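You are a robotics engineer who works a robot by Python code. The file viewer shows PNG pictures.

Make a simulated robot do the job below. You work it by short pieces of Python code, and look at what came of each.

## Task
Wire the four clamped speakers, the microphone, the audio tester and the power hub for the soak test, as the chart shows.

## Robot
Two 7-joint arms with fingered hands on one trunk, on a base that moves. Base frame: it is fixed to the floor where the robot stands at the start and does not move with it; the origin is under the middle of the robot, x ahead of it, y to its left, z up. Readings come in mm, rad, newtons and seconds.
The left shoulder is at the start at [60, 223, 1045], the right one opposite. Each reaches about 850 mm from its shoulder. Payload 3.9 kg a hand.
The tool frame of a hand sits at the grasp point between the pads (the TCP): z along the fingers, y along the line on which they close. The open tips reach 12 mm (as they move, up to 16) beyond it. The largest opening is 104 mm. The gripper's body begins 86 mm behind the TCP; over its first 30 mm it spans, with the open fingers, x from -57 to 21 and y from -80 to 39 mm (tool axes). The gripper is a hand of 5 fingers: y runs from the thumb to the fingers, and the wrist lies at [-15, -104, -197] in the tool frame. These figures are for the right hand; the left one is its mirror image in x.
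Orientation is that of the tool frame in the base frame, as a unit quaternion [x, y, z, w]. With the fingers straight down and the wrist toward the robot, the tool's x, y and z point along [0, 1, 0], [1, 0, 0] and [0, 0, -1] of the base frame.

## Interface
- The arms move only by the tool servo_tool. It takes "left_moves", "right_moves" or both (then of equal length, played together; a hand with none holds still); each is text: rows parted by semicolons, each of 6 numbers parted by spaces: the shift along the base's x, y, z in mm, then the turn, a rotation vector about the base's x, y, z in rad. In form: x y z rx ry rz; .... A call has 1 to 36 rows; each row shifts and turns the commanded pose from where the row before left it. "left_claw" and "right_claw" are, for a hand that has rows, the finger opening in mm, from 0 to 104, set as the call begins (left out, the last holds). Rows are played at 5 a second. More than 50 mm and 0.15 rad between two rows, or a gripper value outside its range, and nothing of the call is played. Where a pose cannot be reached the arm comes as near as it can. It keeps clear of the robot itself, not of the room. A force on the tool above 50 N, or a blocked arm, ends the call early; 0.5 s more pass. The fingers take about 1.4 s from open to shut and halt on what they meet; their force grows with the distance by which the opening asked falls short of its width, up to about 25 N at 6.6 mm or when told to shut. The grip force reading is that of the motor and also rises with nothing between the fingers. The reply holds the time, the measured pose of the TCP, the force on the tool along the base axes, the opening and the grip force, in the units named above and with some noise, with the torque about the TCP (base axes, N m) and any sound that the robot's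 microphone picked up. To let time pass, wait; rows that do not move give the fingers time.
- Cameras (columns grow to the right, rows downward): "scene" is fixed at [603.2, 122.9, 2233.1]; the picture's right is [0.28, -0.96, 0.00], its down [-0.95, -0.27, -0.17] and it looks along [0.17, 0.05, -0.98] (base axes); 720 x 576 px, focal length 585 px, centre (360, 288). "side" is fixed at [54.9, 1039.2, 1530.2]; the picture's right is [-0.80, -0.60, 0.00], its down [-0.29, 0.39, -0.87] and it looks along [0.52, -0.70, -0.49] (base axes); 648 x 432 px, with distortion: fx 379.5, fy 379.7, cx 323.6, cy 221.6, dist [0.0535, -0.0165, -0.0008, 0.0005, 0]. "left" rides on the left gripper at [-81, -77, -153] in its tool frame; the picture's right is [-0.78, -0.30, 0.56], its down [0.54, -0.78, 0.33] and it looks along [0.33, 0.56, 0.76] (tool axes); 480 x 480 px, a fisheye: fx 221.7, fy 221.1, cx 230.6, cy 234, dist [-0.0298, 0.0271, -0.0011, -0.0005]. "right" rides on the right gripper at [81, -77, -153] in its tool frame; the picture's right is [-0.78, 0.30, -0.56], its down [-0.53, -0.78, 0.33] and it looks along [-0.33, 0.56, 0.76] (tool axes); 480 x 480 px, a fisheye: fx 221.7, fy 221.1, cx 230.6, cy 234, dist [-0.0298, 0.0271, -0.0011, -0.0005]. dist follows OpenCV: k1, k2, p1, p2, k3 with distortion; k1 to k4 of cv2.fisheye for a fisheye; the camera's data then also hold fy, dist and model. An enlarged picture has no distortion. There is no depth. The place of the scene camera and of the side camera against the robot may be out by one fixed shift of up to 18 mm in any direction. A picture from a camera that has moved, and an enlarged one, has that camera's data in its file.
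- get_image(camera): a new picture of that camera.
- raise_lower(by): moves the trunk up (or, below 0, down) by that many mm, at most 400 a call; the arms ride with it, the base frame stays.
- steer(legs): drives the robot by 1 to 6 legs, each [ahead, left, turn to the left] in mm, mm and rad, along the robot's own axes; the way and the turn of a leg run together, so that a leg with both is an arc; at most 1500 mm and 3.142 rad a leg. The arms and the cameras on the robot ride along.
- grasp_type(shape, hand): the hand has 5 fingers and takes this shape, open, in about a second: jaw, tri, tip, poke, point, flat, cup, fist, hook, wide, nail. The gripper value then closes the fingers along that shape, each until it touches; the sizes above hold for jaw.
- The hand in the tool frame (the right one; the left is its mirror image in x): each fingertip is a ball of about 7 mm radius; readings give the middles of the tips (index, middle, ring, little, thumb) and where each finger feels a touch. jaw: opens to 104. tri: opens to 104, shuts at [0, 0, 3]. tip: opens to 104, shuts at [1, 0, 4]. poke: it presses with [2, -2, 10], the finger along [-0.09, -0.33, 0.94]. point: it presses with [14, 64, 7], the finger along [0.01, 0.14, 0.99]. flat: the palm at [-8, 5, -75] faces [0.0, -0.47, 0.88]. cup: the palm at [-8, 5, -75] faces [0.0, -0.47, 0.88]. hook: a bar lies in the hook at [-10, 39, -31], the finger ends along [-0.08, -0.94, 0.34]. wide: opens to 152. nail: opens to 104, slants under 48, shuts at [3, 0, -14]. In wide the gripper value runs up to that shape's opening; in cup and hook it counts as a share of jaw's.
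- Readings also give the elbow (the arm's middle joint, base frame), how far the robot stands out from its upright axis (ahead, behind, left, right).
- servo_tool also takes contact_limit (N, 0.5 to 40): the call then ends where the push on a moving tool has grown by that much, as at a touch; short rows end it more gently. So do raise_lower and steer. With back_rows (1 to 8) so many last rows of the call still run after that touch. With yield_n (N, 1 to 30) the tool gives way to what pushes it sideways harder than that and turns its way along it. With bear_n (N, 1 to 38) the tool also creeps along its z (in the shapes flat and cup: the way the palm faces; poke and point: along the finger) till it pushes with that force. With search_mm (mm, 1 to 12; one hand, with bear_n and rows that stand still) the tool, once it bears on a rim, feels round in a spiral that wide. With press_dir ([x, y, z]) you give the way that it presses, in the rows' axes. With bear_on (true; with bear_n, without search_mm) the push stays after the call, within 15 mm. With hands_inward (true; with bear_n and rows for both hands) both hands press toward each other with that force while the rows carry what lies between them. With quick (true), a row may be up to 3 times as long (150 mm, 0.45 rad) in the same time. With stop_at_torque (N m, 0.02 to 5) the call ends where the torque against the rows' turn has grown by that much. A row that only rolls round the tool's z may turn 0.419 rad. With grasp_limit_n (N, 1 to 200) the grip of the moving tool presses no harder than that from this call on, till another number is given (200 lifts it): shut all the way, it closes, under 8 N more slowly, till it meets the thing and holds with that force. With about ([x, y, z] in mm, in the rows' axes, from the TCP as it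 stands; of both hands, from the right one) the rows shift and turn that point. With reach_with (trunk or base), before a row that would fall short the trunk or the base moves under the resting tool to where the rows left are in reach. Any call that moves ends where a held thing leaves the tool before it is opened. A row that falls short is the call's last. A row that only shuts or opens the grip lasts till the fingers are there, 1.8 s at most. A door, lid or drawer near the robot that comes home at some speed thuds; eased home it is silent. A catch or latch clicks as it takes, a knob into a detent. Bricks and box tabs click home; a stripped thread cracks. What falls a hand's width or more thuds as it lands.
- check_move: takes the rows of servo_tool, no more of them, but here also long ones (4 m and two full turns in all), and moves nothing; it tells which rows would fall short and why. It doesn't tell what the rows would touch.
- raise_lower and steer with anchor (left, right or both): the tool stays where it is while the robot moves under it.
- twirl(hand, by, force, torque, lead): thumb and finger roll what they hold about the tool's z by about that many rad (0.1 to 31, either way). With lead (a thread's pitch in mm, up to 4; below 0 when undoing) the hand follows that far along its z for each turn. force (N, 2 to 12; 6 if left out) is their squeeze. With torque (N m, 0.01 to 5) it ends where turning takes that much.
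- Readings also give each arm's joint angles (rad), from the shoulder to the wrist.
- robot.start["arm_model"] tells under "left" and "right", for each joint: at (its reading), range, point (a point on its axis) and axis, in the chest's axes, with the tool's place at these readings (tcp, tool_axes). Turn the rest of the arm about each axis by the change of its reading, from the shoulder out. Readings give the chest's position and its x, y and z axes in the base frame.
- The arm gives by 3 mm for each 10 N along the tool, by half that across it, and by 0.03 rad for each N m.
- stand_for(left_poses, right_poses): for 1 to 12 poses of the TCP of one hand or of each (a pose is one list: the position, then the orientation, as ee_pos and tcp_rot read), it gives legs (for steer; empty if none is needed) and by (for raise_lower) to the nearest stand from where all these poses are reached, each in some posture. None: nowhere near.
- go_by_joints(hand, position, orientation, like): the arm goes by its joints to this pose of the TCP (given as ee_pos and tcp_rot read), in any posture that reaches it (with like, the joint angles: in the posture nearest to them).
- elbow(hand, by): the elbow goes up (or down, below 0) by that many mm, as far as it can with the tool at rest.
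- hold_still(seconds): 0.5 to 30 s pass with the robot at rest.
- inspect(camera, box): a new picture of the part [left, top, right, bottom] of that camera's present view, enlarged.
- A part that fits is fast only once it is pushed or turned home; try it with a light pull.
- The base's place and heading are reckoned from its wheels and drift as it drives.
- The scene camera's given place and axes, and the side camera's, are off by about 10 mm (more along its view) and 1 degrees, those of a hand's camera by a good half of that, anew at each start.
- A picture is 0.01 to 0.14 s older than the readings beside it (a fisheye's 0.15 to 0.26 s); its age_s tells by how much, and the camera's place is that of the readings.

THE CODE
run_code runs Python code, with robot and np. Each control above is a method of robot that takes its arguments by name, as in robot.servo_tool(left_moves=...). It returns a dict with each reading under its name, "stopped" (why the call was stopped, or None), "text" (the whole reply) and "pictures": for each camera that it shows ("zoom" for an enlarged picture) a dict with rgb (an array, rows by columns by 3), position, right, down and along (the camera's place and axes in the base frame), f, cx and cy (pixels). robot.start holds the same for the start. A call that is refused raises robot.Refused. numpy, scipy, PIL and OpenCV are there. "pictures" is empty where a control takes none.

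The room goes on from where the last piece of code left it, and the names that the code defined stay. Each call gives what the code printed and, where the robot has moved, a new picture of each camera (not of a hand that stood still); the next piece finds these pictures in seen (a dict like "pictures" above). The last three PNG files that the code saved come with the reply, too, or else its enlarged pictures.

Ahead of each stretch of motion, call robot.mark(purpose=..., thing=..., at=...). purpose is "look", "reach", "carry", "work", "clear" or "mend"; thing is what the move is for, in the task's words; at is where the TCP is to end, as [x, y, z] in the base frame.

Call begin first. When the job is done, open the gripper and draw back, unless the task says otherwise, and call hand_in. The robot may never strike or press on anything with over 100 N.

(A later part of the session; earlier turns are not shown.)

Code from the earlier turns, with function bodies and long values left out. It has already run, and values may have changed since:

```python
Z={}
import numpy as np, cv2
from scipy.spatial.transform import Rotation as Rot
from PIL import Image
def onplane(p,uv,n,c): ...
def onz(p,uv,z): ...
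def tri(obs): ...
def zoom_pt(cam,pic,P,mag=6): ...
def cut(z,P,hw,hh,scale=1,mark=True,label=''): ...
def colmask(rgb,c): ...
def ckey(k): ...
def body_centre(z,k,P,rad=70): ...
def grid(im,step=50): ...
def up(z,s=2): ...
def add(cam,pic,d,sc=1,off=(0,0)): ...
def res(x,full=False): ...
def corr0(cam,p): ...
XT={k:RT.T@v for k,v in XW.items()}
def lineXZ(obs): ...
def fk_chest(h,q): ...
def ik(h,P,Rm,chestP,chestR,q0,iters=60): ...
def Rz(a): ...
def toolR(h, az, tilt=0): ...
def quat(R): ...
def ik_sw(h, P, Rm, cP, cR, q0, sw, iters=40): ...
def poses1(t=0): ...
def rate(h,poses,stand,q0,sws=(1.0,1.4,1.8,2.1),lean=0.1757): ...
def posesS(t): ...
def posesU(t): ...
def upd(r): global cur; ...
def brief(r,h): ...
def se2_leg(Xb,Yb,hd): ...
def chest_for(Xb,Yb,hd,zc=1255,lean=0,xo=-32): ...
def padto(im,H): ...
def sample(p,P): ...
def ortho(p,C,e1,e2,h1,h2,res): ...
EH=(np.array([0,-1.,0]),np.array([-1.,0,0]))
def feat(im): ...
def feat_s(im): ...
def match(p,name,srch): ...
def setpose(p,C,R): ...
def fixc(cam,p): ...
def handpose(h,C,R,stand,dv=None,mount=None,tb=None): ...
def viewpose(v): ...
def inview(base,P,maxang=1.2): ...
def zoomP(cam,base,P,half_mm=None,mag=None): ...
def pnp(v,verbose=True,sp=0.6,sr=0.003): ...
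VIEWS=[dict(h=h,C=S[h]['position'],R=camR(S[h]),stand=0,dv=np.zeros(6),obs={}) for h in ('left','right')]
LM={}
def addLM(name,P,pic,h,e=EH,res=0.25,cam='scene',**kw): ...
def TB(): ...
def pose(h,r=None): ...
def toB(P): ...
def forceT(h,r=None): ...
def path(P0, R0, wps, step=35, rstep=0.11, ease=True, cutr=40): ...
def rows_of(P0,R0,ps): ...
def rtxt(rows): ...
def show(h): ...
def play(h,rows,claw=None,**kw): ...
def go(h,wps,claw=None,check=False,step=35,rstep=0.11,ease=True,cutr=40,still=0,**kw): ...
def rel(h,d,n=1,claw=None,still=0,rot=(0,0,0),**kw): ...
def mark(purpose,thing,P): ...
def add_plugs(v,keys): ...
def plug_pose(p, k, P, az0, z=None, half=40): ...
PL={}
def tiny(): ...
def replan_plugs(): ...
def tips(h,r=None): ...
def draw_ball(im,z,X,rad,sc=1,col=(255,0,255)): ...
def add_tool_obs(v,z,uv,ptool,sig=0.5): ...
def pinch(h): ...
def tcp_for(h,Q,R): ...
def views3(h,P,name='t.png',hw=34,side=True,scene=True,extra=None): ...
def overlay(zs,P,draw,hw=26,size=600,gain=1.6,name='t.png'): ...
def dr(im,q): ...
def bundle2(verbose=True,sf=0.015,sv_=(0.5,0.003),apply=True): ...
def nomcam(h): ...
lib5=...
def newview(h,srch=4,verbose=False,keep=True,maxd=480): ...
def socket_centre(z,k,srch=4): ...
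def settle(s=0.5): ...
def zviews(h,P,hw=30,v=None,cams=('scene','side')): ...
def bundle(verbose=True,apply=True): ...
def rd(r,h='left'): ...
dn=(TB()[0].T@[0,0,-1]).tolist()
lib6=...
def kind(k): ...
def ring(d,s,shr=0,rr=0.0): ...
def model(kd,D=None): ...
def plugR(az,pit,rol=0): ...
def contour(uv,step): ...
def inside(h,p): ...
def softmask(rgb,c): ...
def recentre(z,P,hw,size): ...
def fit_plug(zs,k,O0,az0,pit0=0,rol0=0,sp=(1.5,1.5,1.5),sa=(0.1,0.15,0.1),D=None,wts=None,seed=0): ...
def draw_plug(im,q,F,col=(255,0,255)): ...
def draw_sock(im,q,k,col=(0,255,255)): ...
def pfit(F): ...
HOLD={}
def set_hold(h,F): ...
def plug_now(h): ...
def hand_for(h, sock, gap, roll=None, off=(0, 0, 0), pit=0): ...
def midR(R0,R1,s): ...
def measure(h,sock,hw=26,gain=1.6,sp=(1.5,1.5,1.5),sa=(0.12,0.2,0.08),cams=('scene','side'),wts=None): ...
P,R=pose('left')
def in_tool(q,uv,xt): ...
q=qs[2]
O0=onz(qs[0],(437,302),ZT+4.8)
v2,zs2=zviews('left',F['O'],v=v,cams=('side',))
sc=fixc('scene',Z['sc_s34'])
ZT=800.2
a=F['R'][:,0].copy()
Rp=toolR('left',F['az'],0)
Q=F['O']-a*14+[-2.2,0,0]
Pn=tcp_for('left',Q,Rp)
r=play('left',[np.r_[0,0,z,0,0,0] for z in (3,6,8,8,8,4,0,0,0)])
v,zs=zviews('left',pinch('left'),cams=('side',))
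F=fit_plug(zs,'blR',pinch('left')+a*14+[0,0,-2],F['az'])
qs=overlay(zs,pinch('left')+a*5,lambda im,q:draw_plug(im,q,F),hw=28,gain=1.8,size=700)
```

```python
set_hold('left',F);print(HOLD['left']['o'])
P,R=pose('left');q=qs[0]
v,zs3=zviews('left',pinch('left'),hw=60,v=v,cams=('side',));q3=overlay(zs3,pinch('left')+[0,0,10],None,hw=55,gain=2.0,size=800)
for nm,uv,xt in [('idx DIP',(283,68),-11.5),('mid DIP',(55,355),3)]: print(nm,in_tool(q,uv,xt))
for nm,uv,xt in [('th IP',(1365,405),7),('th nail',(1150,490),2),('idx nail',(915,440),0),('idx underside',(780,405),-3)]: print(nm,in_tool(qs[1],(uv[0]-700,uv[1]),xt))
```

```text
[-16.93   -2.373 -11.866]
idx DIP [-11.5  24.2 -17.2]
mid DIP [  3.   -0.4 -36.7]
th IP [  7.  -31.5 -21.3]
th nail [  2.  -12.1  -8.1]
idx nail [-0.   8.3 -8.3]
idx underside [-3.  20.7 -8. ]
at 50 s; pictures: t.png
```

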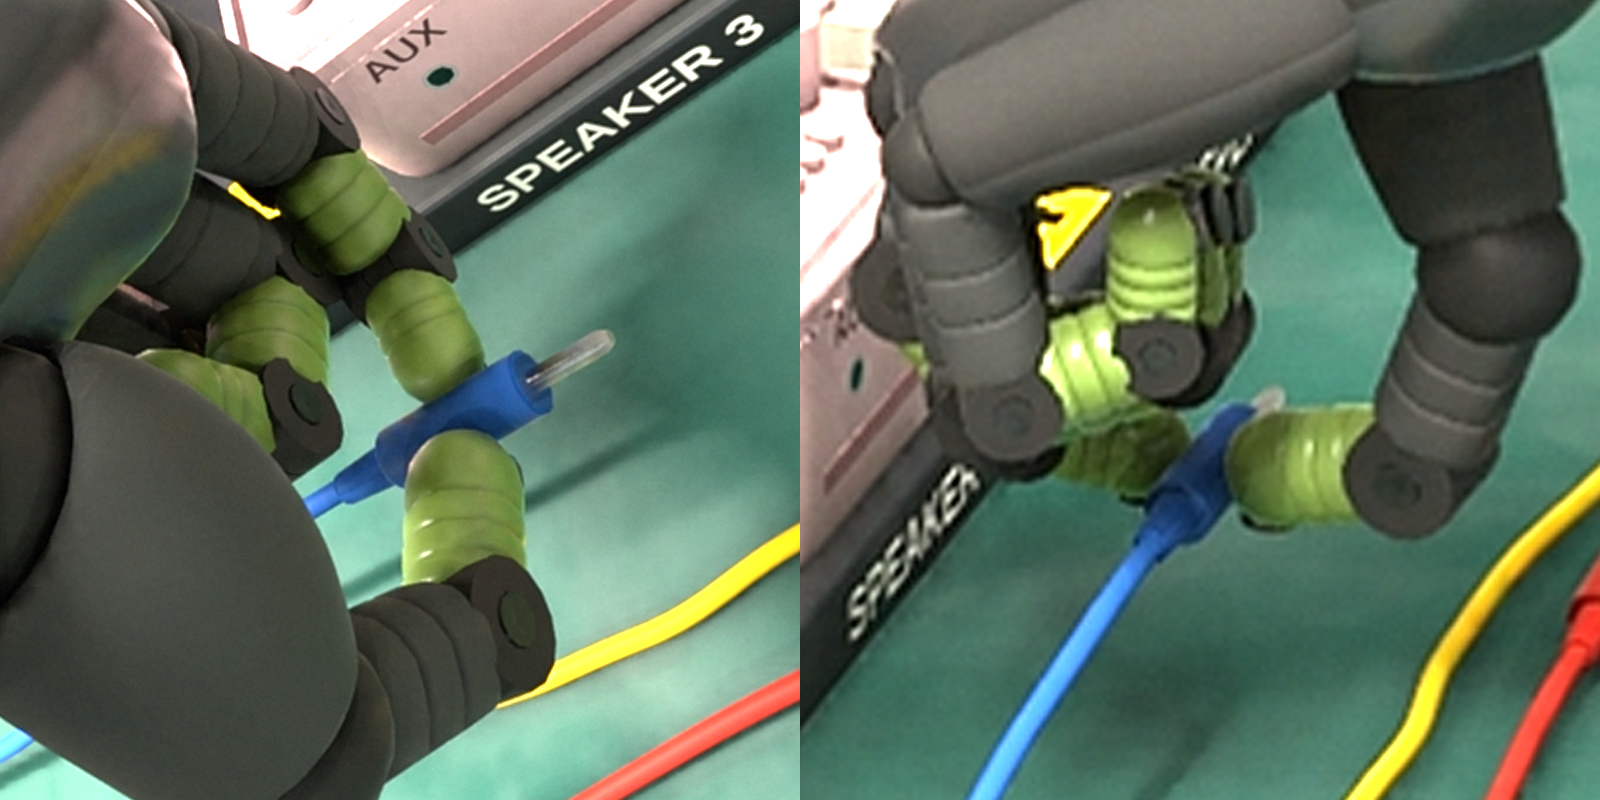

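```python
P0,R0=pose('left');Rp=toolR('left',-np.pi/2,0)
Pd=np.array([802,-385,794.5])
mark('carry','blue lead, laid before SPEAKER 4 until its DC lead is in',Pd)
r=go('left',[(np.array([812,-330,835.]),Rp),(Pd+[2,0,25],Rp),(Pd+[0,0,3],Rp)],step=16,cutr=15);rd(r)
r=rel('left',[0,0,-3],n=2,contact_limit=3)
mark('clear','blue lead',Pd+[-5,0,40])
r=play('left',[np.zeros(6)]*2,claw=18);rd(r)
replan_plugs();C,az=PL['w1C'];print(C,np.degrees(az))
a=np.array([np.cos(az),np.sin(az),0]);Rp=toolR('left',az,0)
Q=C-a*1.5;Pn=tcp_for('left',Q,Rp);Pn[2]=ZT-7.5+26
mark('reach','white lead 1, USB-C plug',Pn)
r=go('left',[(pose('left')[0]+[-3,0,45],None),(Pn+[0,-40,22],Rp),(Pn,Rp)],step=30,cutr=20,still=3)
v,zs=zviews('left',C+a*12.5,cams=('side',));bundle(False)
F=fit_plug(zs,'w1C',np.r_[(C+a*12.6)[:2],ZT+3.3],az,sa=(0.05,0.02,0.02));pfit(F)
qs=overlay(zs,F['O']-a*8,lambda im,q:draw_plug(im,q,F),hw=32,gain=1.2,size=700)
```

```text
t 53.0 stopped None | left joints allow a turn about the tool's z of: [3.84, -2.793]
 P [ 802.3 -383.5  797. ] az -90.0 pitch 0.0 roll 0.2 F [-0.1 -0.2  0.1] w 6.6 gf 4.4 margin 0.68 j6 elbow [ 502. -141.  962.]
left_wrist_torque: [-0.02, 0.01, 0.01] left_fingertips: [[-3.8, 8.8, -13.8], [9.9, -3.7, -56.6], [24.9, -5.2, -63.8], [35.8, -6.8, -69.3], [-2.5, -11.7, -15.5]] left_touch: [[-2.8, 4.5, -11.9], -, -, -, [-2.3, -6.1, -13.0]]
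t 53.9 stopped None | left joints allow a turn about the tool's z of: [3.84, -2.793]
 P [ 801.8 -384.   792.9] az -90.0 pitch 0.0 roll 0.2 F [ 0.   0.7 -0.3] w 6.6 gf 5.4 margin 0.69 j6 elbow [ 502. -141.  962.]
t 55.7 stopped None | left joints allow a turn about the tool's z of: [3.84, -2.793]
 P [ 802.  -383.7  793.1] az -90.0 pitch 0.0 roll 0.2 F [-0.   0.2 -0.3] w 18.1 gf 0.0 margin 0.69 j6 elbow [ 502. -141.  962.]
left_mean force: [0.03, 0.01, -0.13] left_wrist_torque: [0.02, -0.01, 0.03] left_fingertips: [[-3.5, 16.1, -13.9], [8.8, -3.8, -46.9], [25.6, -6.2, -56.9], [37.2, -7.5, -61.3], [-2.3, -16.9, -14.5]]
[ 791.132 -105.037  804.7  ] -88.72280491500287
t 59.9 stopped None | left joints allow a turn about the tool's z of: [3.491, -3.84]
 P [ 790.1 -102.   820.5] az -88.7 pitch -0.0 roll 0.0 F [0.2 0.8 0.6] w 18.1 gf 0.1 margin 0.47 j1 elbow [ 407.   27. 1048.]
view n 17 dv [-0.3 -2.4 -0.5  2.1  0.9  0.1] res med 0.06 max 0.21 
 plug O [ 791.2 -117.7  803.9] tip [ 791.35 -124.49  803.79] az -88.5 pit -0.7 rol -0.3 score 65
at 60 s; pictures: scene, left, side, t.png
```

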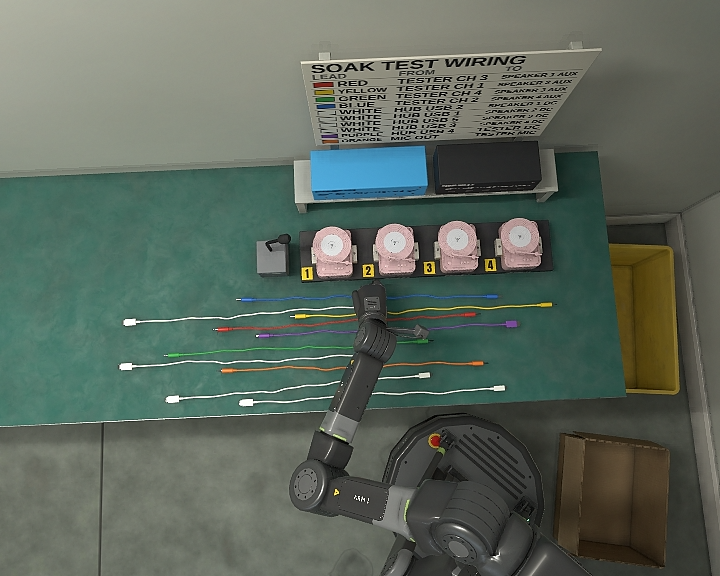

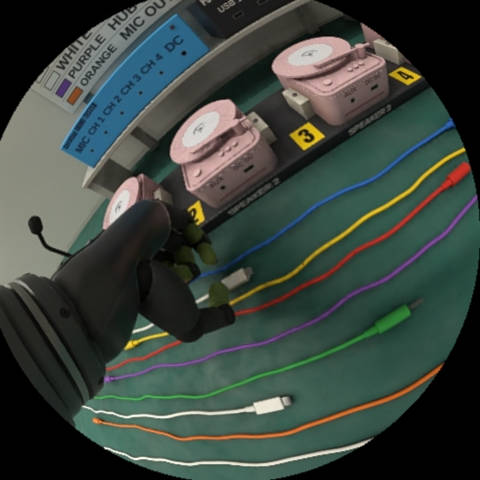

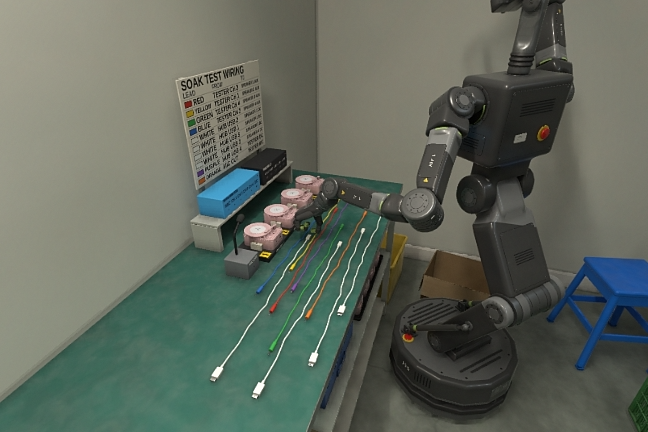

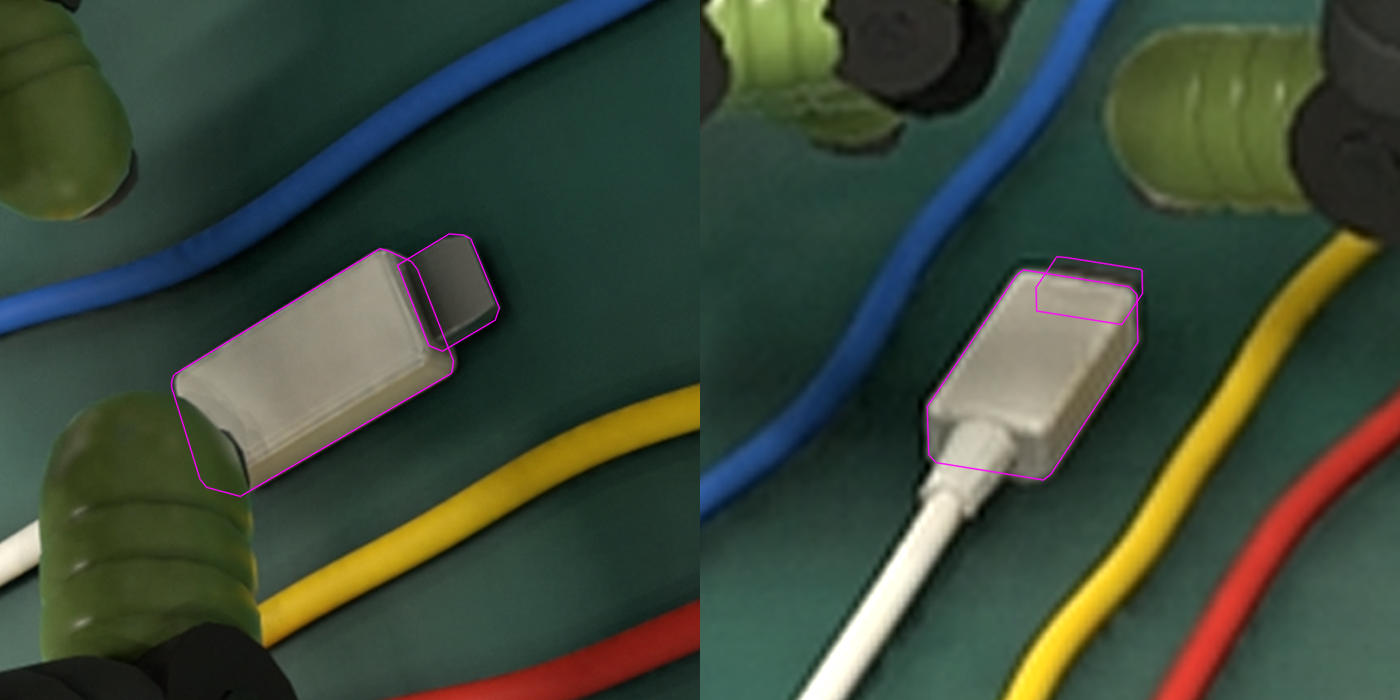

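```python
def handerr(v):
    # true minus read position of the pinch, from the hand camera's fix
    h=v['h'];C0,R0=handpose(h,v['C'],v['R'],v['stand']);C1,R1=viewpose(v);Q=pinch(h)
    return C1+R1.T@(R0@(Q-C0))-Q
print(handerr(v))
a=F['R'][:,0].copy();a[2]=0;Rp=toolR('left',F['az'],0)
Q=F['O']-a*13.5-handerr(v);Pn=tcp_for('left',Q,Rp);Pn[2]=ZT-7.5+4
r=go('left',[(Pn+[0,0,14],Rp),(Pn,Rp)],claw=15,step=4,cutr=4,contact_limit=4)
r=play('left',[np.zeros(6)]*8,bear_n=5,press_dir=dn,bear_on=True);rd(r)
v,zs=zviews('left',pinch('left'),cams=('side',));print(handerr(v))
qs=overlay(zs,pinch('left'),None,hw=34,gain=1.6,size=700)
```

```text
[ 1.265 -0.479  0.571]
t 61.9 stopped None | left joints allow a turn about the tool's z of: [0.524, -3.665]
 P [ 790.4 -100.9  796.4] az -88.9 pitch -0.0 roll 0.0 F [0.5 0.4 0.7] w 14.4 gf 0.1 margin 0.50 j1 elbow [ 408.   21. 1038.]
t 64.0 stopped None | left joints allow a turn about the tool's z of: [0.524, -3.665]
 P [ 790.6 -101.   794.8] az -88.7 pitch 0.0 roll 0.2 F [1.2 0.4 6.1] w 15.9 gf 0.2 margin 0.50 j1 elbow [ 405.   24. 1037.]
left_mean force: [0.05, 0.14, 4.39] left_wrist_torque: [-0.03, -0.04, -0.02] left_fingertips: [[-3.1, 15.5, -14.1], [8.8, -3.8, -46.9], [25.3, -6.0, -55.8], [36.5, -7.8, -61.8], [-1.9, -16.0, -15.3]]
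view n 14 dv [-0.2  0.5 -0.   5.7  0.3  3.3] res med 0.03 max 0.19 
[0.577 0.016 0.231]
at 64 s; pictures: scene, left, side, t.png
```

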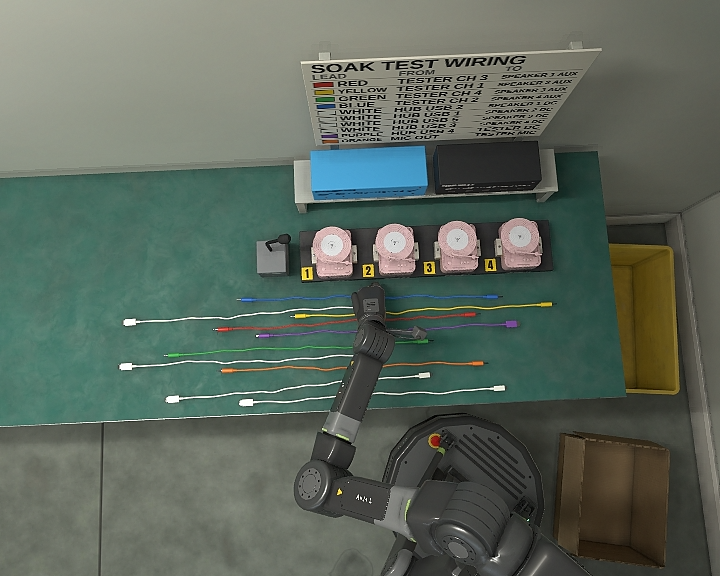

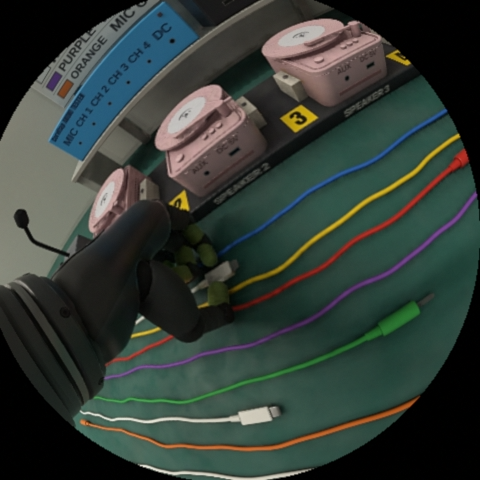

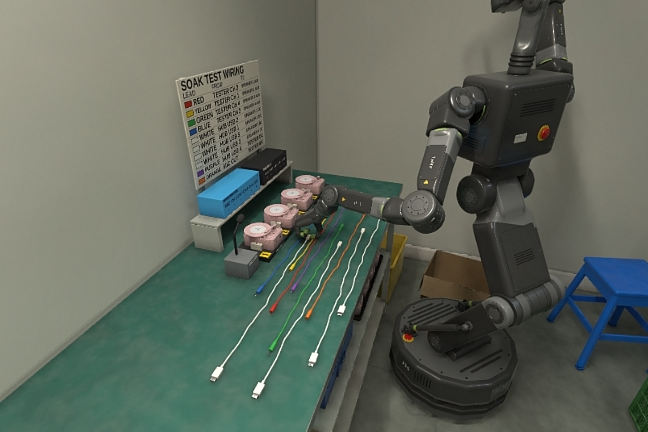

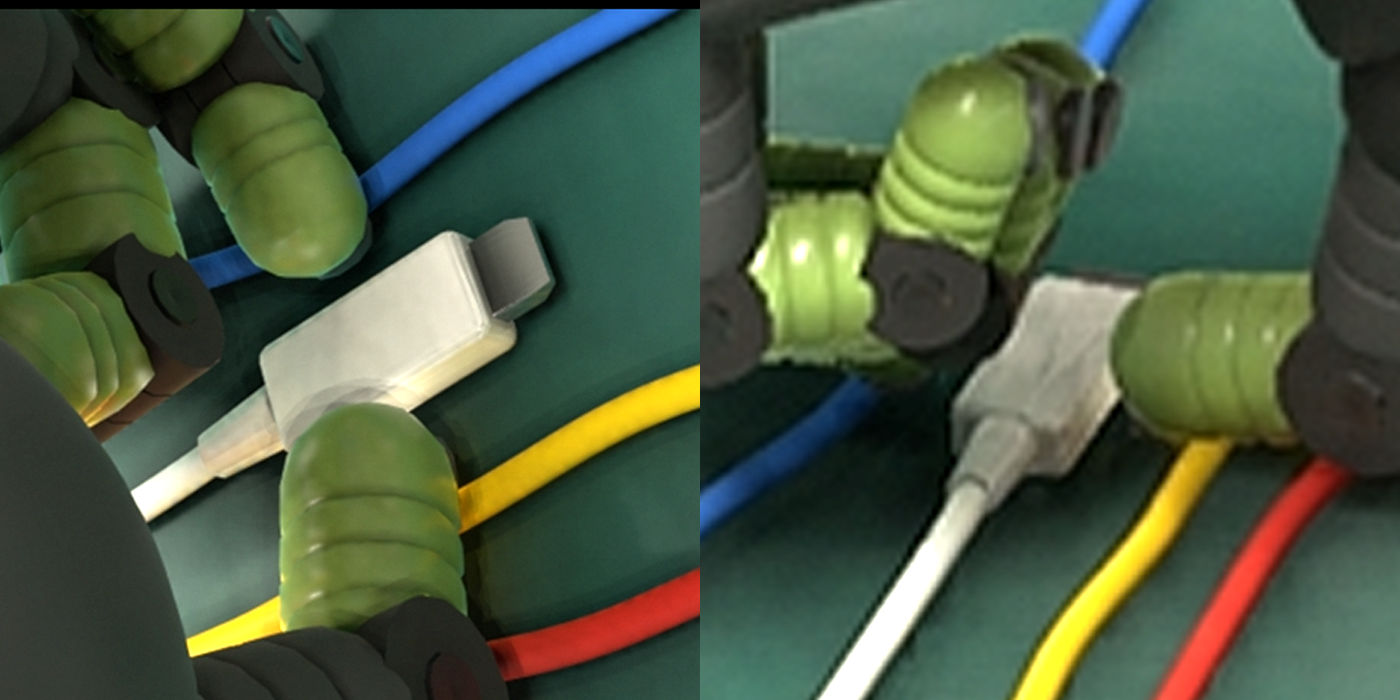

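```python
Z6=np.zeros(6)
r=play('left',[Z6]*4,claw=36,bear_n=2.5,press_dir=dn)
r=play('left',[np.r_[0,0,6,0,0,0]])
P=pose('left')[0]
r=go('left',[(np.r_[Pn[:2],ZT-7.5+5.5],Rp)],claw=15.5,still=2)
r=play('left',[Z6]*7,bear_n=4,press_dir=dn,bear_on=True);rd(r)
v,zs=zviews('left',pinch('left'),cams=('side',));print(handerr(v))
qs=overlay(zs,pinch('left'),None,hw=40,gain=1.6,size=600)
```

```text
t 66.5 stopped None | left joints allow a turn about the tool's z of: [0.524, -3.665]
 P [ 790.4 -101.1  794.8] az -88.4 pitch -0.0 roll -0.2 F [1.4 0.2 2.2] w 35.4 gf 0.0 margin 0.50 j1 elbow [ 406.   19. 1037.]
t 67.4 stopped None | left joints allow a turn about the tool's z of: [0.524, -3.665]
 P [ 790.9 -100.7  798.8] az -88.5 pitch 0.0 roll -0.3 F [ 1.  -0.7  0.3] w 36.8 gf 0.1 margin 0.50 j1 elbow [ 406.   22. 1039.]
t 68.4 stopped None | left joints allow a turn about the tool's z of: [0.524, -3.665]
 P [789.4 -99.3 799.4] az -88.5 pitch -0.0 roll -0.2 F [0.  0.7 0.2] w 19.8 gf 0.0 margin 0.49 j1 elbow [ 405.   23. 1039.]
t 70.1 stopped None | left joints allow a turn about the tool's z of: [0.524, -3.665]
 P [ 790.4 -100.3  792.5] az -88.5 pitch -0.3 roll 0.4 F [ 0.3 -0.3  4.7] w 16.1 gf 0.0 margin 0.50 j1 elbow [ 405.   18. 1036.]
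left_mean force: [-0.13, 0.12, 1.66] left_wrist_torque: [0.0, -0.03, 0.03] left_fingertips: [[-3.5, 15.2, -14.1], [8.8, -3.8, -46.9], [25.3, -6.0, -55.8], [35.9, -7.9, -61.9], [-1.5, -16.3, -15.5]] left_touch: [[-5.2, 13.4, -7.2], -, -, -, -]
view n 14 dv [ 0.4 -0.7  0.8  0.8  4.  -1.3] res med 0.06 max 0.13 
[ 0.813 -1.055 -1.004]
at 70 s; pictures: scene, side, t.png
```

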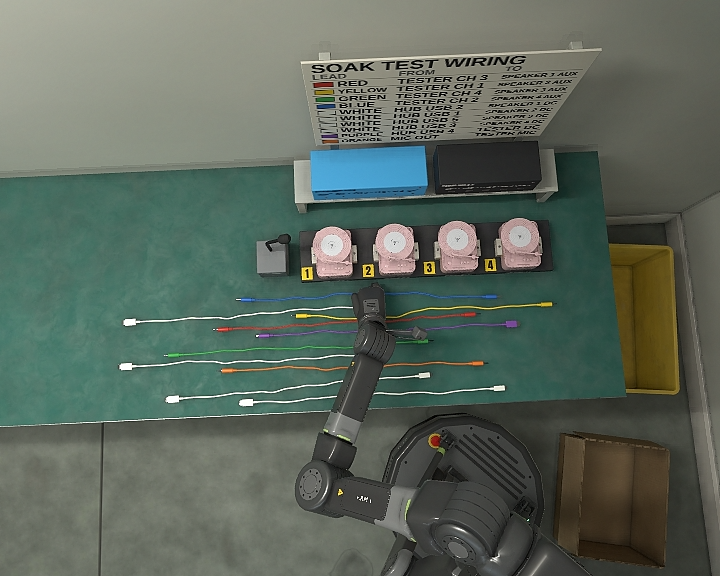

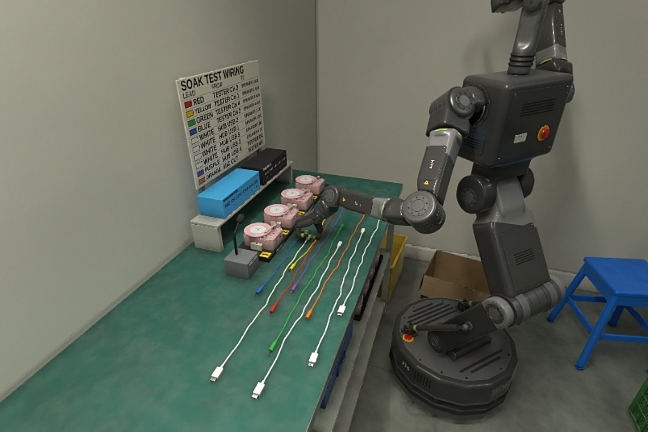

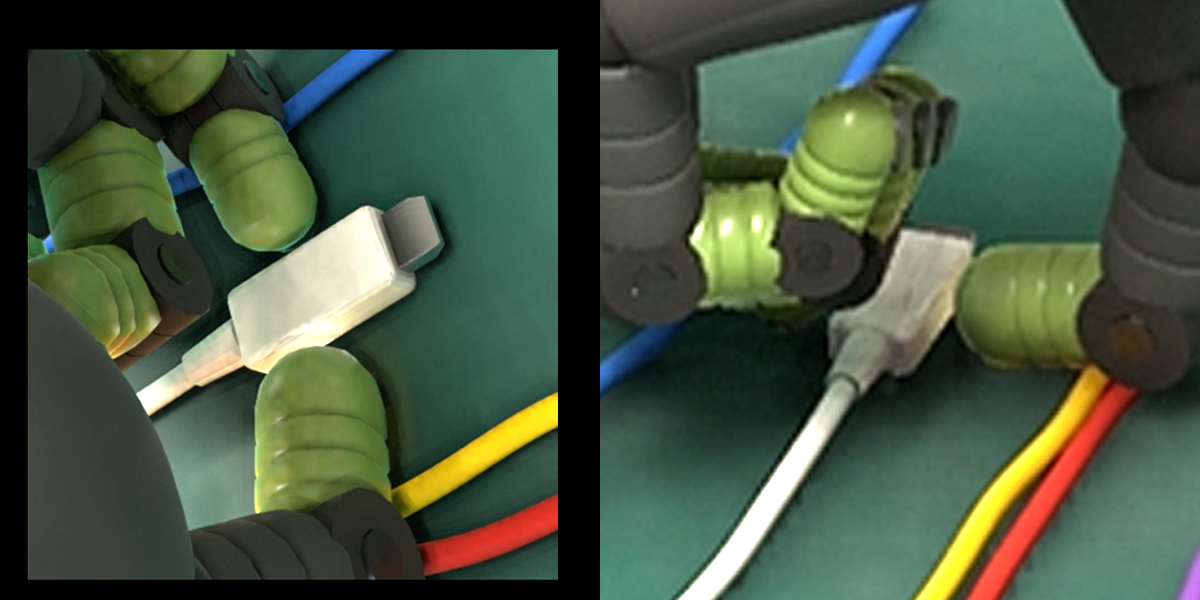

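```python
def shut_lift(h,k,sock,thing,lim=6,grip=13.5,az=None):
    dn_=(TB()[0].T@[0,0,-1]).tolist()
    r=play(h,[Z6]*6,claw=0,grasp_limit_n=lim,bear_n=3,press_dir=dn_);rd(r,h)
    mark('carry',thing,XT[sock]+[-15,0,-12])
    r=play(h,[np.r_[0,0,z,0,0,0] for z in (3,6,8,8,8,4,0,0)]);rd(r,h)
    P,R=pose(h);xi=R[:,0]*(1 if h=='right' else -1);az=np.arctan2(xi[1],xi[0]) if az is None else az
    O=pinch(h)+xi*grip+[0,0,-2.5]-R[:,1]*1.0
    v,zs=zviews(h,O,cams=('side',));F=fit_plug(zs,k,O+handerr(v),az,sa=(0.08,0.05,0.08));pfit(F)
    set_hold(h,F,v);print(' hold',HOLD[h]['o'].round(1))
    overlay(zs,F['O']-xi*6,lambda im,q:draw_plug(im,q,F),hw=26,gain=1.5,size=420);return F
def truepose(h,v):
    P,R=pose(h);C0,R0=handpose(h,v['C'],v['R'],v['stand']);C1,R1=viewpose(v);D=R1.T@R0
    return C1+D@(P-C0),D@R
def set_hold(h,F,v=None):
    P,R=pose(h) if v is None else truepose(h,v)
    HOLD[h]=dict(o=R.T@(F['O']-P),R=R.T@F['R'],k=F['k'],D=F['D'])
F=shut_lift('left','w1C','D1','white lead 1 to SPEAKER 1 DC')
P0,R0=pose('left');P1,R1=hand_for('left','D1',7)
wps=[(np.array([796,-55,836.]),midR(R0,R1,0.6)),(P1+[-16,0,2],R1),(P1,R1)]
go('left',wps,step=18,rstep=0.11,cutr=12,check=True);print(P1)
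```

```text
t 71.7 stopped None | left joints allow a turn about the tool's z of: [0.524, -3.665]
 P [ 790.3 -100.1  792.5] az -88.4 pitch -0.1 roll 0.2 F [1.4 0.1 2.7] w 9.4 gf 5.8 margin 0.50 j1 elbow [ 405.   18. 1036.]
left_mean force: [1.35, 1.28, 3.21] left_wrist_torque: [0.02, -0.04, 0.02] left_fingertips: [[-3.4, 10.5, -13.4], [9.4, -4.2, -56.3], [25.0, -7.9, -63.0], [36.7, -7.3, -68.9], [-3.4, -12.4, -15.8]] left_touch: [[-3.3, 7.8, -11.4], -, -, -, [-2.7, -6.3, -14.7]]
t 73.6 stopped None | left joints allow a turn about the tool's z of: [3.491, -3.84]
 P [ 788.1 -101.1  829.5] az -88.5 pitch -0.4 roll 0.1 F [-0.2  0.8  0.2] w 8.9 gf 6.6 margin 0.46 j1 elbow [ 408.   29. 1047.]
left_mean force: [-0.31, -0.79, -0.41] left_wrist_torque: [-0.01, 0.0, 0.03] left_fingertips: [[-3.4, 10.5, -13.4], [9.9, -2.9, -59.5], [24.9, -5.4, -64.9], [36.7, -5.5, -70.5], [-3.4, -12.4, -15.8]] left_touch: [[-1.0, 5.1, -12.1], -, -, -, [-3.1, -7.7, -14.6]]
view n 17 dv [ 0.1 -1.2  0.8  0.5  0.6  0.7] res med 0.04 max 0.11 
 plug O [ 788.3 -118.3  841. ] tip [ 788.39 -125.14  841.09] az -89.0 pit 0.6 rol -1.4 score 44
 hold [-16.6  -1.7 -12. ]
18 rows: every row is in reach
left fingertips at the last pose, as now bent (base frame): [[800.0, 253.0, 843.0], [793.0, 235.0, 888.0], [779.0, 228.0, 894.0], [768.0, 223.0, 900.0], [807.0, 231.0, 845.0]]
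[830.052 -20.083 829.277]
at 74 s; pictures: scene, left, side, t.png
```

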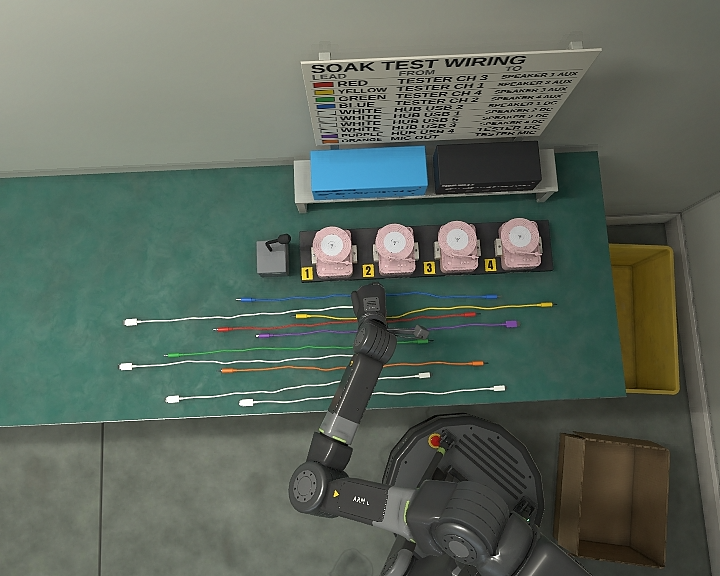

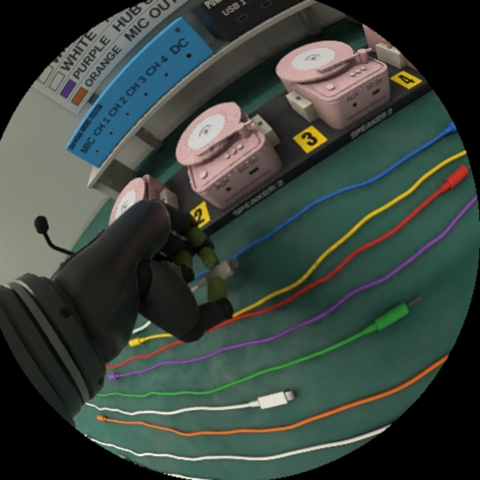

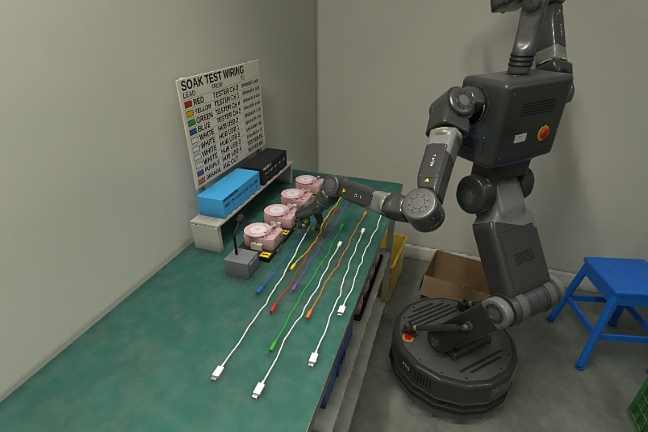

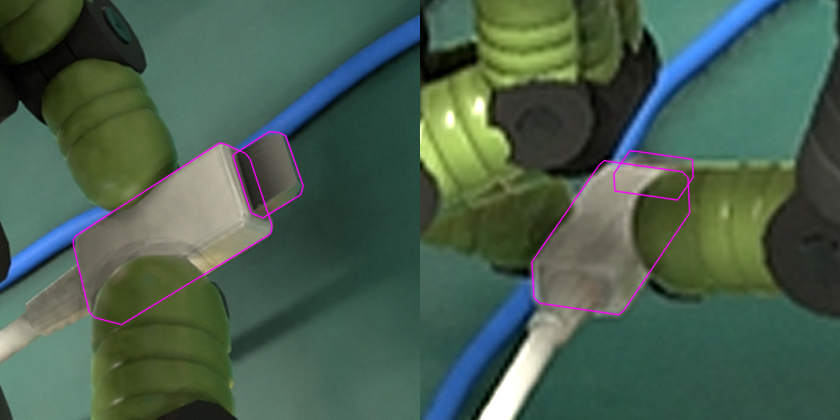

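```python
P1,R1=hand_for('left','D1',9)
wps=[(np.array([796,-55,836.]),midR(R0,R1,0.6)),(P1+[-16,0,2],R1),(P1,R1)]
r=go('left',wps,step=18,rstep=0.11,cutr=12,still=3);rd(r)
F,v,zs=measure('left','D1',cams=('side',));print(handerr(v))
```

```text
t 78.1 stopped None | left joints allow a turn about the tool's z of: [3.665, -1.571]
 P [830.1 -20.2 828.9] az 0.4 pitch -0.9 roll 1.7 F [ 0.2  0.  -0.8] w 8.9 gf 6.0 margin 0.19 j6 elbow [ 521. -104.  983.]
left_mean force: [0.31, -0.07, -0.16] left_wrist_torque: [0.02, 0.02, -0.01] left_fingertips: [[-3.4, 10.5, -13.4], [9.9, -2.9, -59.5], [24.9, -5.4, -64.9], [36.7, -5.5, -70.5], [-3.1, -12.9, -16.5]] left_touch: [[-1.9, 5.2, -13.0], -, -, -, [-2.2, -8.1, -13.9]]
view n 2 dv [ 1.4  0.4 -0.  -0.9  2.7 -0.1] res med 0.05 max 0.05 
 plug O [849.4 -21.  839.5] tip [856.   -21.03 841.12] az 0.0 pit 13.6 rol 1.8 score 16
 moved in hand [ 2.5  1.1 -1.1] [ 0.1 13.6] tip-socket [-4.68  0.92  0.19]
[ 1.225 -0.973 -1.265]
at 78 s; pictures: scene, left, side, t.png
```

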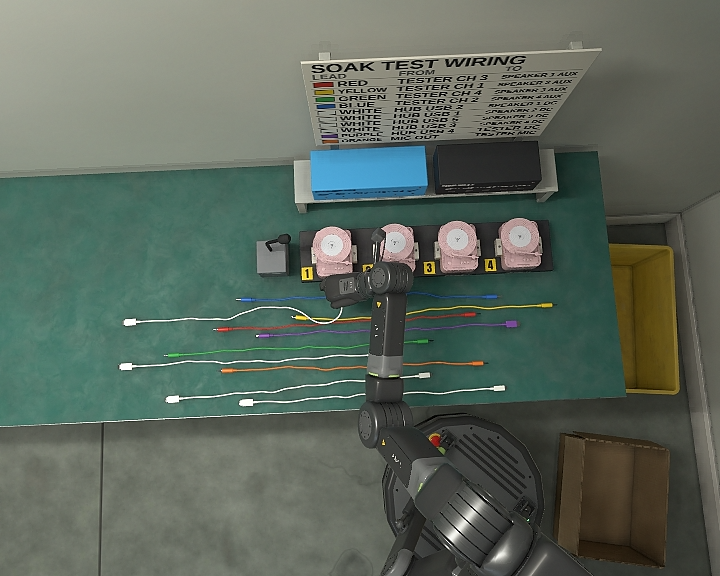

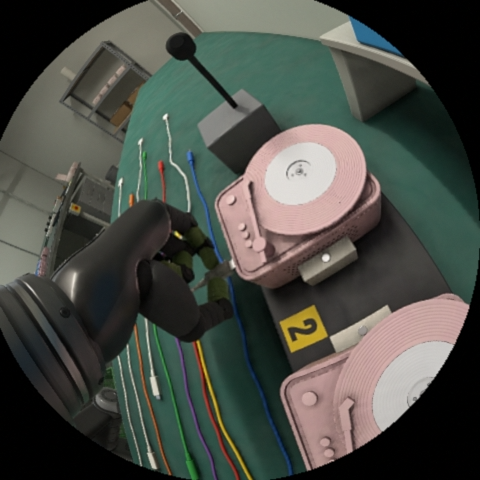

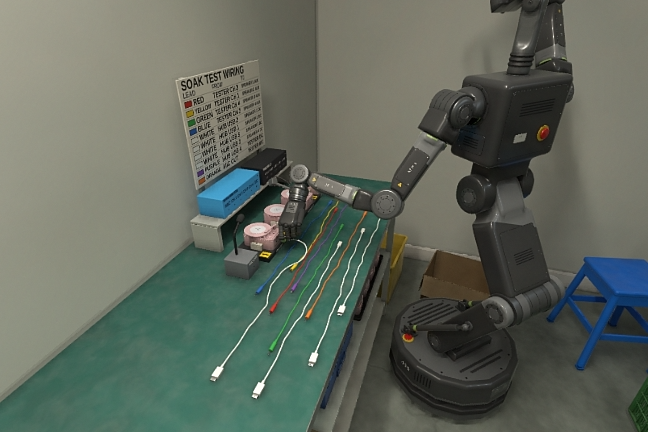

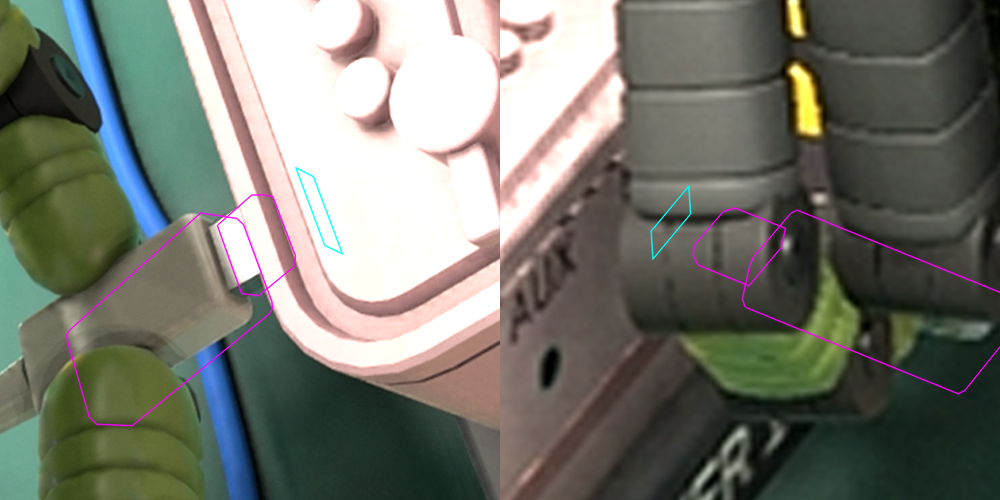

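```python
base=setpose(v['pic'],*viewpose(v));tl=[]
for n in ['Ld1','Lk1','Lb1','Ln2','Ld2','Lk2','Lb2']:
    L=LM[n];z=setpose(zoomP('left',base,XT[n],half_mm=max(L['h'])*1.2+4),*viewpose(v));m=match(z,n,4)
    print(n,None if m is None else (round(m[1],2),m[2].round(1)),XT[n].round(1))
def wide_ortho(h,v,C,h1,h2,res,e=EH):
    base=setpose(v['pic'],*viewpose(v));z=setpose(zoomP(h,base,C,half_mm=max(h1,h2)*1.2),*viewpose(v));return ortho(z,C,*e,h1,h2,res)[0]
Cc=XT['Lk1']+[12,-20,0]
i1=wide_ortho('left',v,Cc,50,36,0.125);i2=ortho(fixc('scene',Z['sc_s1']),Cc,*EH,50,36,0.125)[0]
Cd=XT['Ld1']
i3=wide_ortho('left',v,Cd,50,36,0.125);i4=ortho(fixc('scene',Z['sc_s1']),Cd,*EH,50,36,0.125)[0]
Image.fromarray(np.vstack([np.hstack([i1,i2]),np.hstack([i3,i4])])).save('t.png')
```

```text
Ld1 (0.98, array([-0.,  0.,  0.])) [933.4  -3.  867. ]
Lk1 (0.41, array([ 0.1, -0.3,  0. ])) [877.8  18.6 860.9]
Lb1 (0.59, array([0. , 0.3, 0. ])) [877.6 -18.8 861.1]
Ln2 (0.97, array([-0., -0.,  0.])) [876.5 -87.9 819.2]
Ld2 None [ 933.2 -153.1  867.1]
Lk2 (0.52, array([-0.2,  0.1,  0. ])) [ 877.7 -131.   860.9]
Lb2 (0.53, array([-0.2, -0.2,  0. ])) [ 877.7 -168.5  861.1]
at 78 s; pictures: t.png
```

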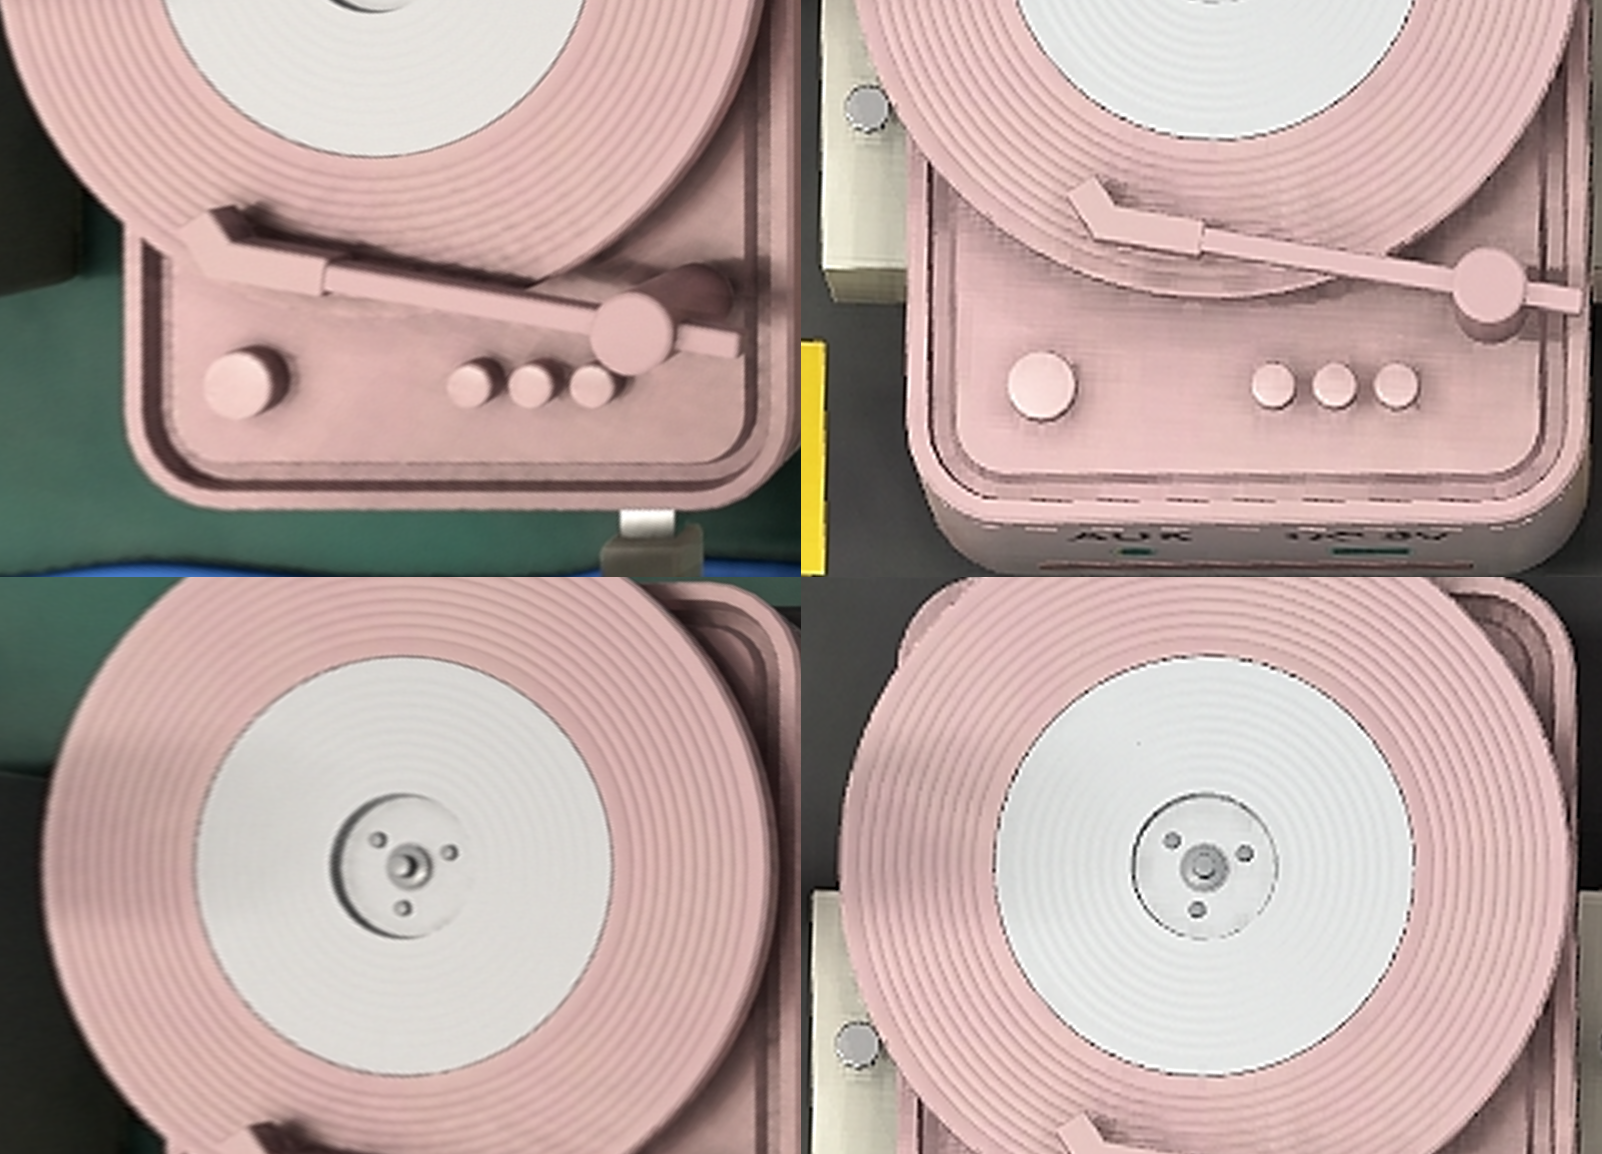

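```python
lib6=lib6.replace("def softmask(rgb,c):","def softmask(rgb,c,vref=None):").replace("""    v=f.min(2);top=np.percentile(v,99)
    return sg((v/top-0.35)/0.35)*sg((0.065-np.abs(r-g))/0.035)*sg((0.10-(g-b))/0.05)""","""    v=f.min(2)
    return sg((v/vref-0.4)/0.3)*sg((0.052-np.abs(r-g))/0.025)*sg((0.10-(g-b))/0.04)""")
lib6=lib6.replace("wts=None,seed=0):","wts=None,seed=0,piv=0):").replace("sm=softmask(q['rgb'],ckey(k));","""hb=cv2.convexHull(proj(q,body@plugR(az0,pit0,rol0).T+O0).astype(np.float32)).astype(np.int32);mk=np.zeros((512,512),np.uint8);cv2.fillPoly(mk,[hb],1)
        sm=softmask(q['rgb'],ckey(k),max(25,np.percentile(q['rgb'].min(2)[mk>0],65)));""")
lib6=lib6.replace("x00=np.r_[O0,az0,pit0,rol0]","x00=np.r_[O0-plugR(az0,pit0)[:,0]*piv,az0,pit0,rol0];body=body+[piv,0,0];met=met+[piv,0,0]").replace("x=x00+mu*sig;R=plugR(*x[3:]);D=D or DIM[kd]","x=x00+mu*sig;R=plugR(*x[3:]);D=D or DIM[kd];x[:3]+=R[:,0]*piv")
exec(lib6)
lib5=lib5.replace("m=match(z,n,srch if rep==0 else 2.5)\n                if m is not None and m[1]>0.62:","m=match(z,n,srch if rep==0 else 2.0)\n                if m is not None and (m[1]>0.62 or (rep==1 and m[1]>0.38 and n[1] in 'kb' and np.linalg.norm(m[2])<0.9)):")
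lib5=lib5.replace("FILLED=set()","")
exec(lib5)
# label corners as extra landmarks
for i in (1,2,3,4):
    for j,(dx,dy) in enumerate([(14.5,12.5),(14.5,-12.5),(-14.5,12.5),(-14.5,-12.5)]):
        addLM('Lc%d%s'%(i,'abcd'[j]),XT['Ln%d'%i]+[dx,dy,0],LM['Ln%d'%i]['pic'],(3.5,3.5),res=0.15)
def plug_true(h,v):
    P,R=truepose(h,v);H=HOLD[h];Rp=R@H['R'];O=P+R@H['o'];e=Rot.from_matrix(Rp).as_euler('ZYX')
    return dict(O=O,R=Rp,az=e[0],pit=-e[1],rol=e[2],tip=O+Rp[:,0]*H['D']['ml'],k=H['k'],D=H['D'],score=0)
def measure(h,sock,hw=24,gain=1.6,sp=(0.6,0.35,0.35),sa=(0.1,0.12,0.04),cams=(),size=500):
    v=newview(h,keep=False);N=plug_true(h,v);v,zs=zviews(h,N['O'],cams=cams,v=v)
    F=fit_plug(zs,N['k'],N['O'],N['az'],N['pit'],N['rol'],sp=sp,sa=sa,D=N['D'],piv=abs(HOLD[h]['o'][0])-2.8);pfit(F)
    print(' moved in hand',(F['O']-N['O']).round(1),np.degrees([F['az']-N['az'],F['pit']-N['pit']]).round(1),'tip-socket',(F['tip']-XT[sock]).round(2),'handerr',handerr(v).round(1))
    def d(im,q): draw_plug(im,q,F);draw_sock(im,q,sock)
    overlay(zs,F['O']-F['R'][:,0]*4,d,hw=hw,gain=gain,size=size);return F,v,zs
F,v,zs=measure('left','D1',size=800)
for s in (1,2): pfit(fit_plug(zs,F['k'],F['O'],0,0,0,sp=(0.6,0.35,0.35),sa=(0.1,0.12,0.04),piv=13.8,seed=s))
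```

```text
view n 10 dv [ 1.7  0.6 -0.1  0.   1.  -1.2] res med 0.07 max 0.16 
 plug O [847.5 -20.7 840.6] tip [854.27 -19.81 840.99] az 7.3 pit 3.0 rol 1.1 score 10
 moved in hand [-0.5  2.5  1.3] [7.4 2.9] tip-socket [-6.41  2.15  0.06] handerr [ 1.2 -1.  -1.2]
 plug O [847.6 -21.3 841. ] tip [854.38 -21.5  841.3 ] az -1.4 pit 2.4 rol -0.1 score 35
 plug O [847.6 -21.3 841. ] tip [854.36 -21.46 841.24] az -1.4 pit 2.4 rol -0.1 score 35
at 78 s; pictures: t.png
```

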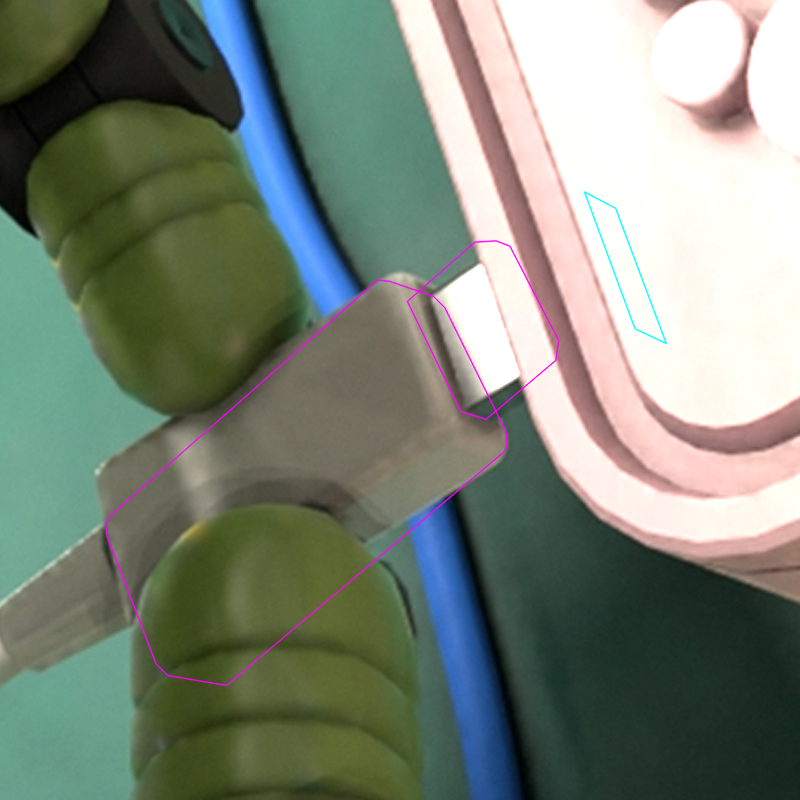

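```python
def fit_best(zs,k,O0,az0,pit0=0,rol0=0,n=2,**kw):
    Fs=[fit_plug(zs,k,O0,az0,pit0,rol0,seed=s,**kw) for s in range(n)];return max(Fs,key=lambda f:f['score'])
N=plug_true('left',v);pfit(N)
F=fit_best(zs,N['k'],N['O'],N['az'],N['pit'],N['rol'],n=3,sp=(1.0,1.0,0.35),sa=(0.08,0.1,0.03),piv=13.8);pfit(F);print(F['tip']-XT['D1'])
def d(im,q): draw_plug(im,q,N,(255,255,0));draw_plug(im,q,F);draw_sock(im,q,'D1')
qs=overlay(zs,F['O']-F['R'][:,0]*4,d,hw=22,gain=1.6,size=800)
```

```text
plug O [848.1 -23.2 839.4] tip [854.89 -23.18 839.38] az -0.1 pit 0.2 rol 0.1 score 0
 plug O [847.2 -20.8 840.1] tip [853.95 -20.92 840.34] az -0.9 pit 1.9 rol 0.3 score 30
[-6.73   1.028 -0.591]
at 78 s; pictures: t.png
```

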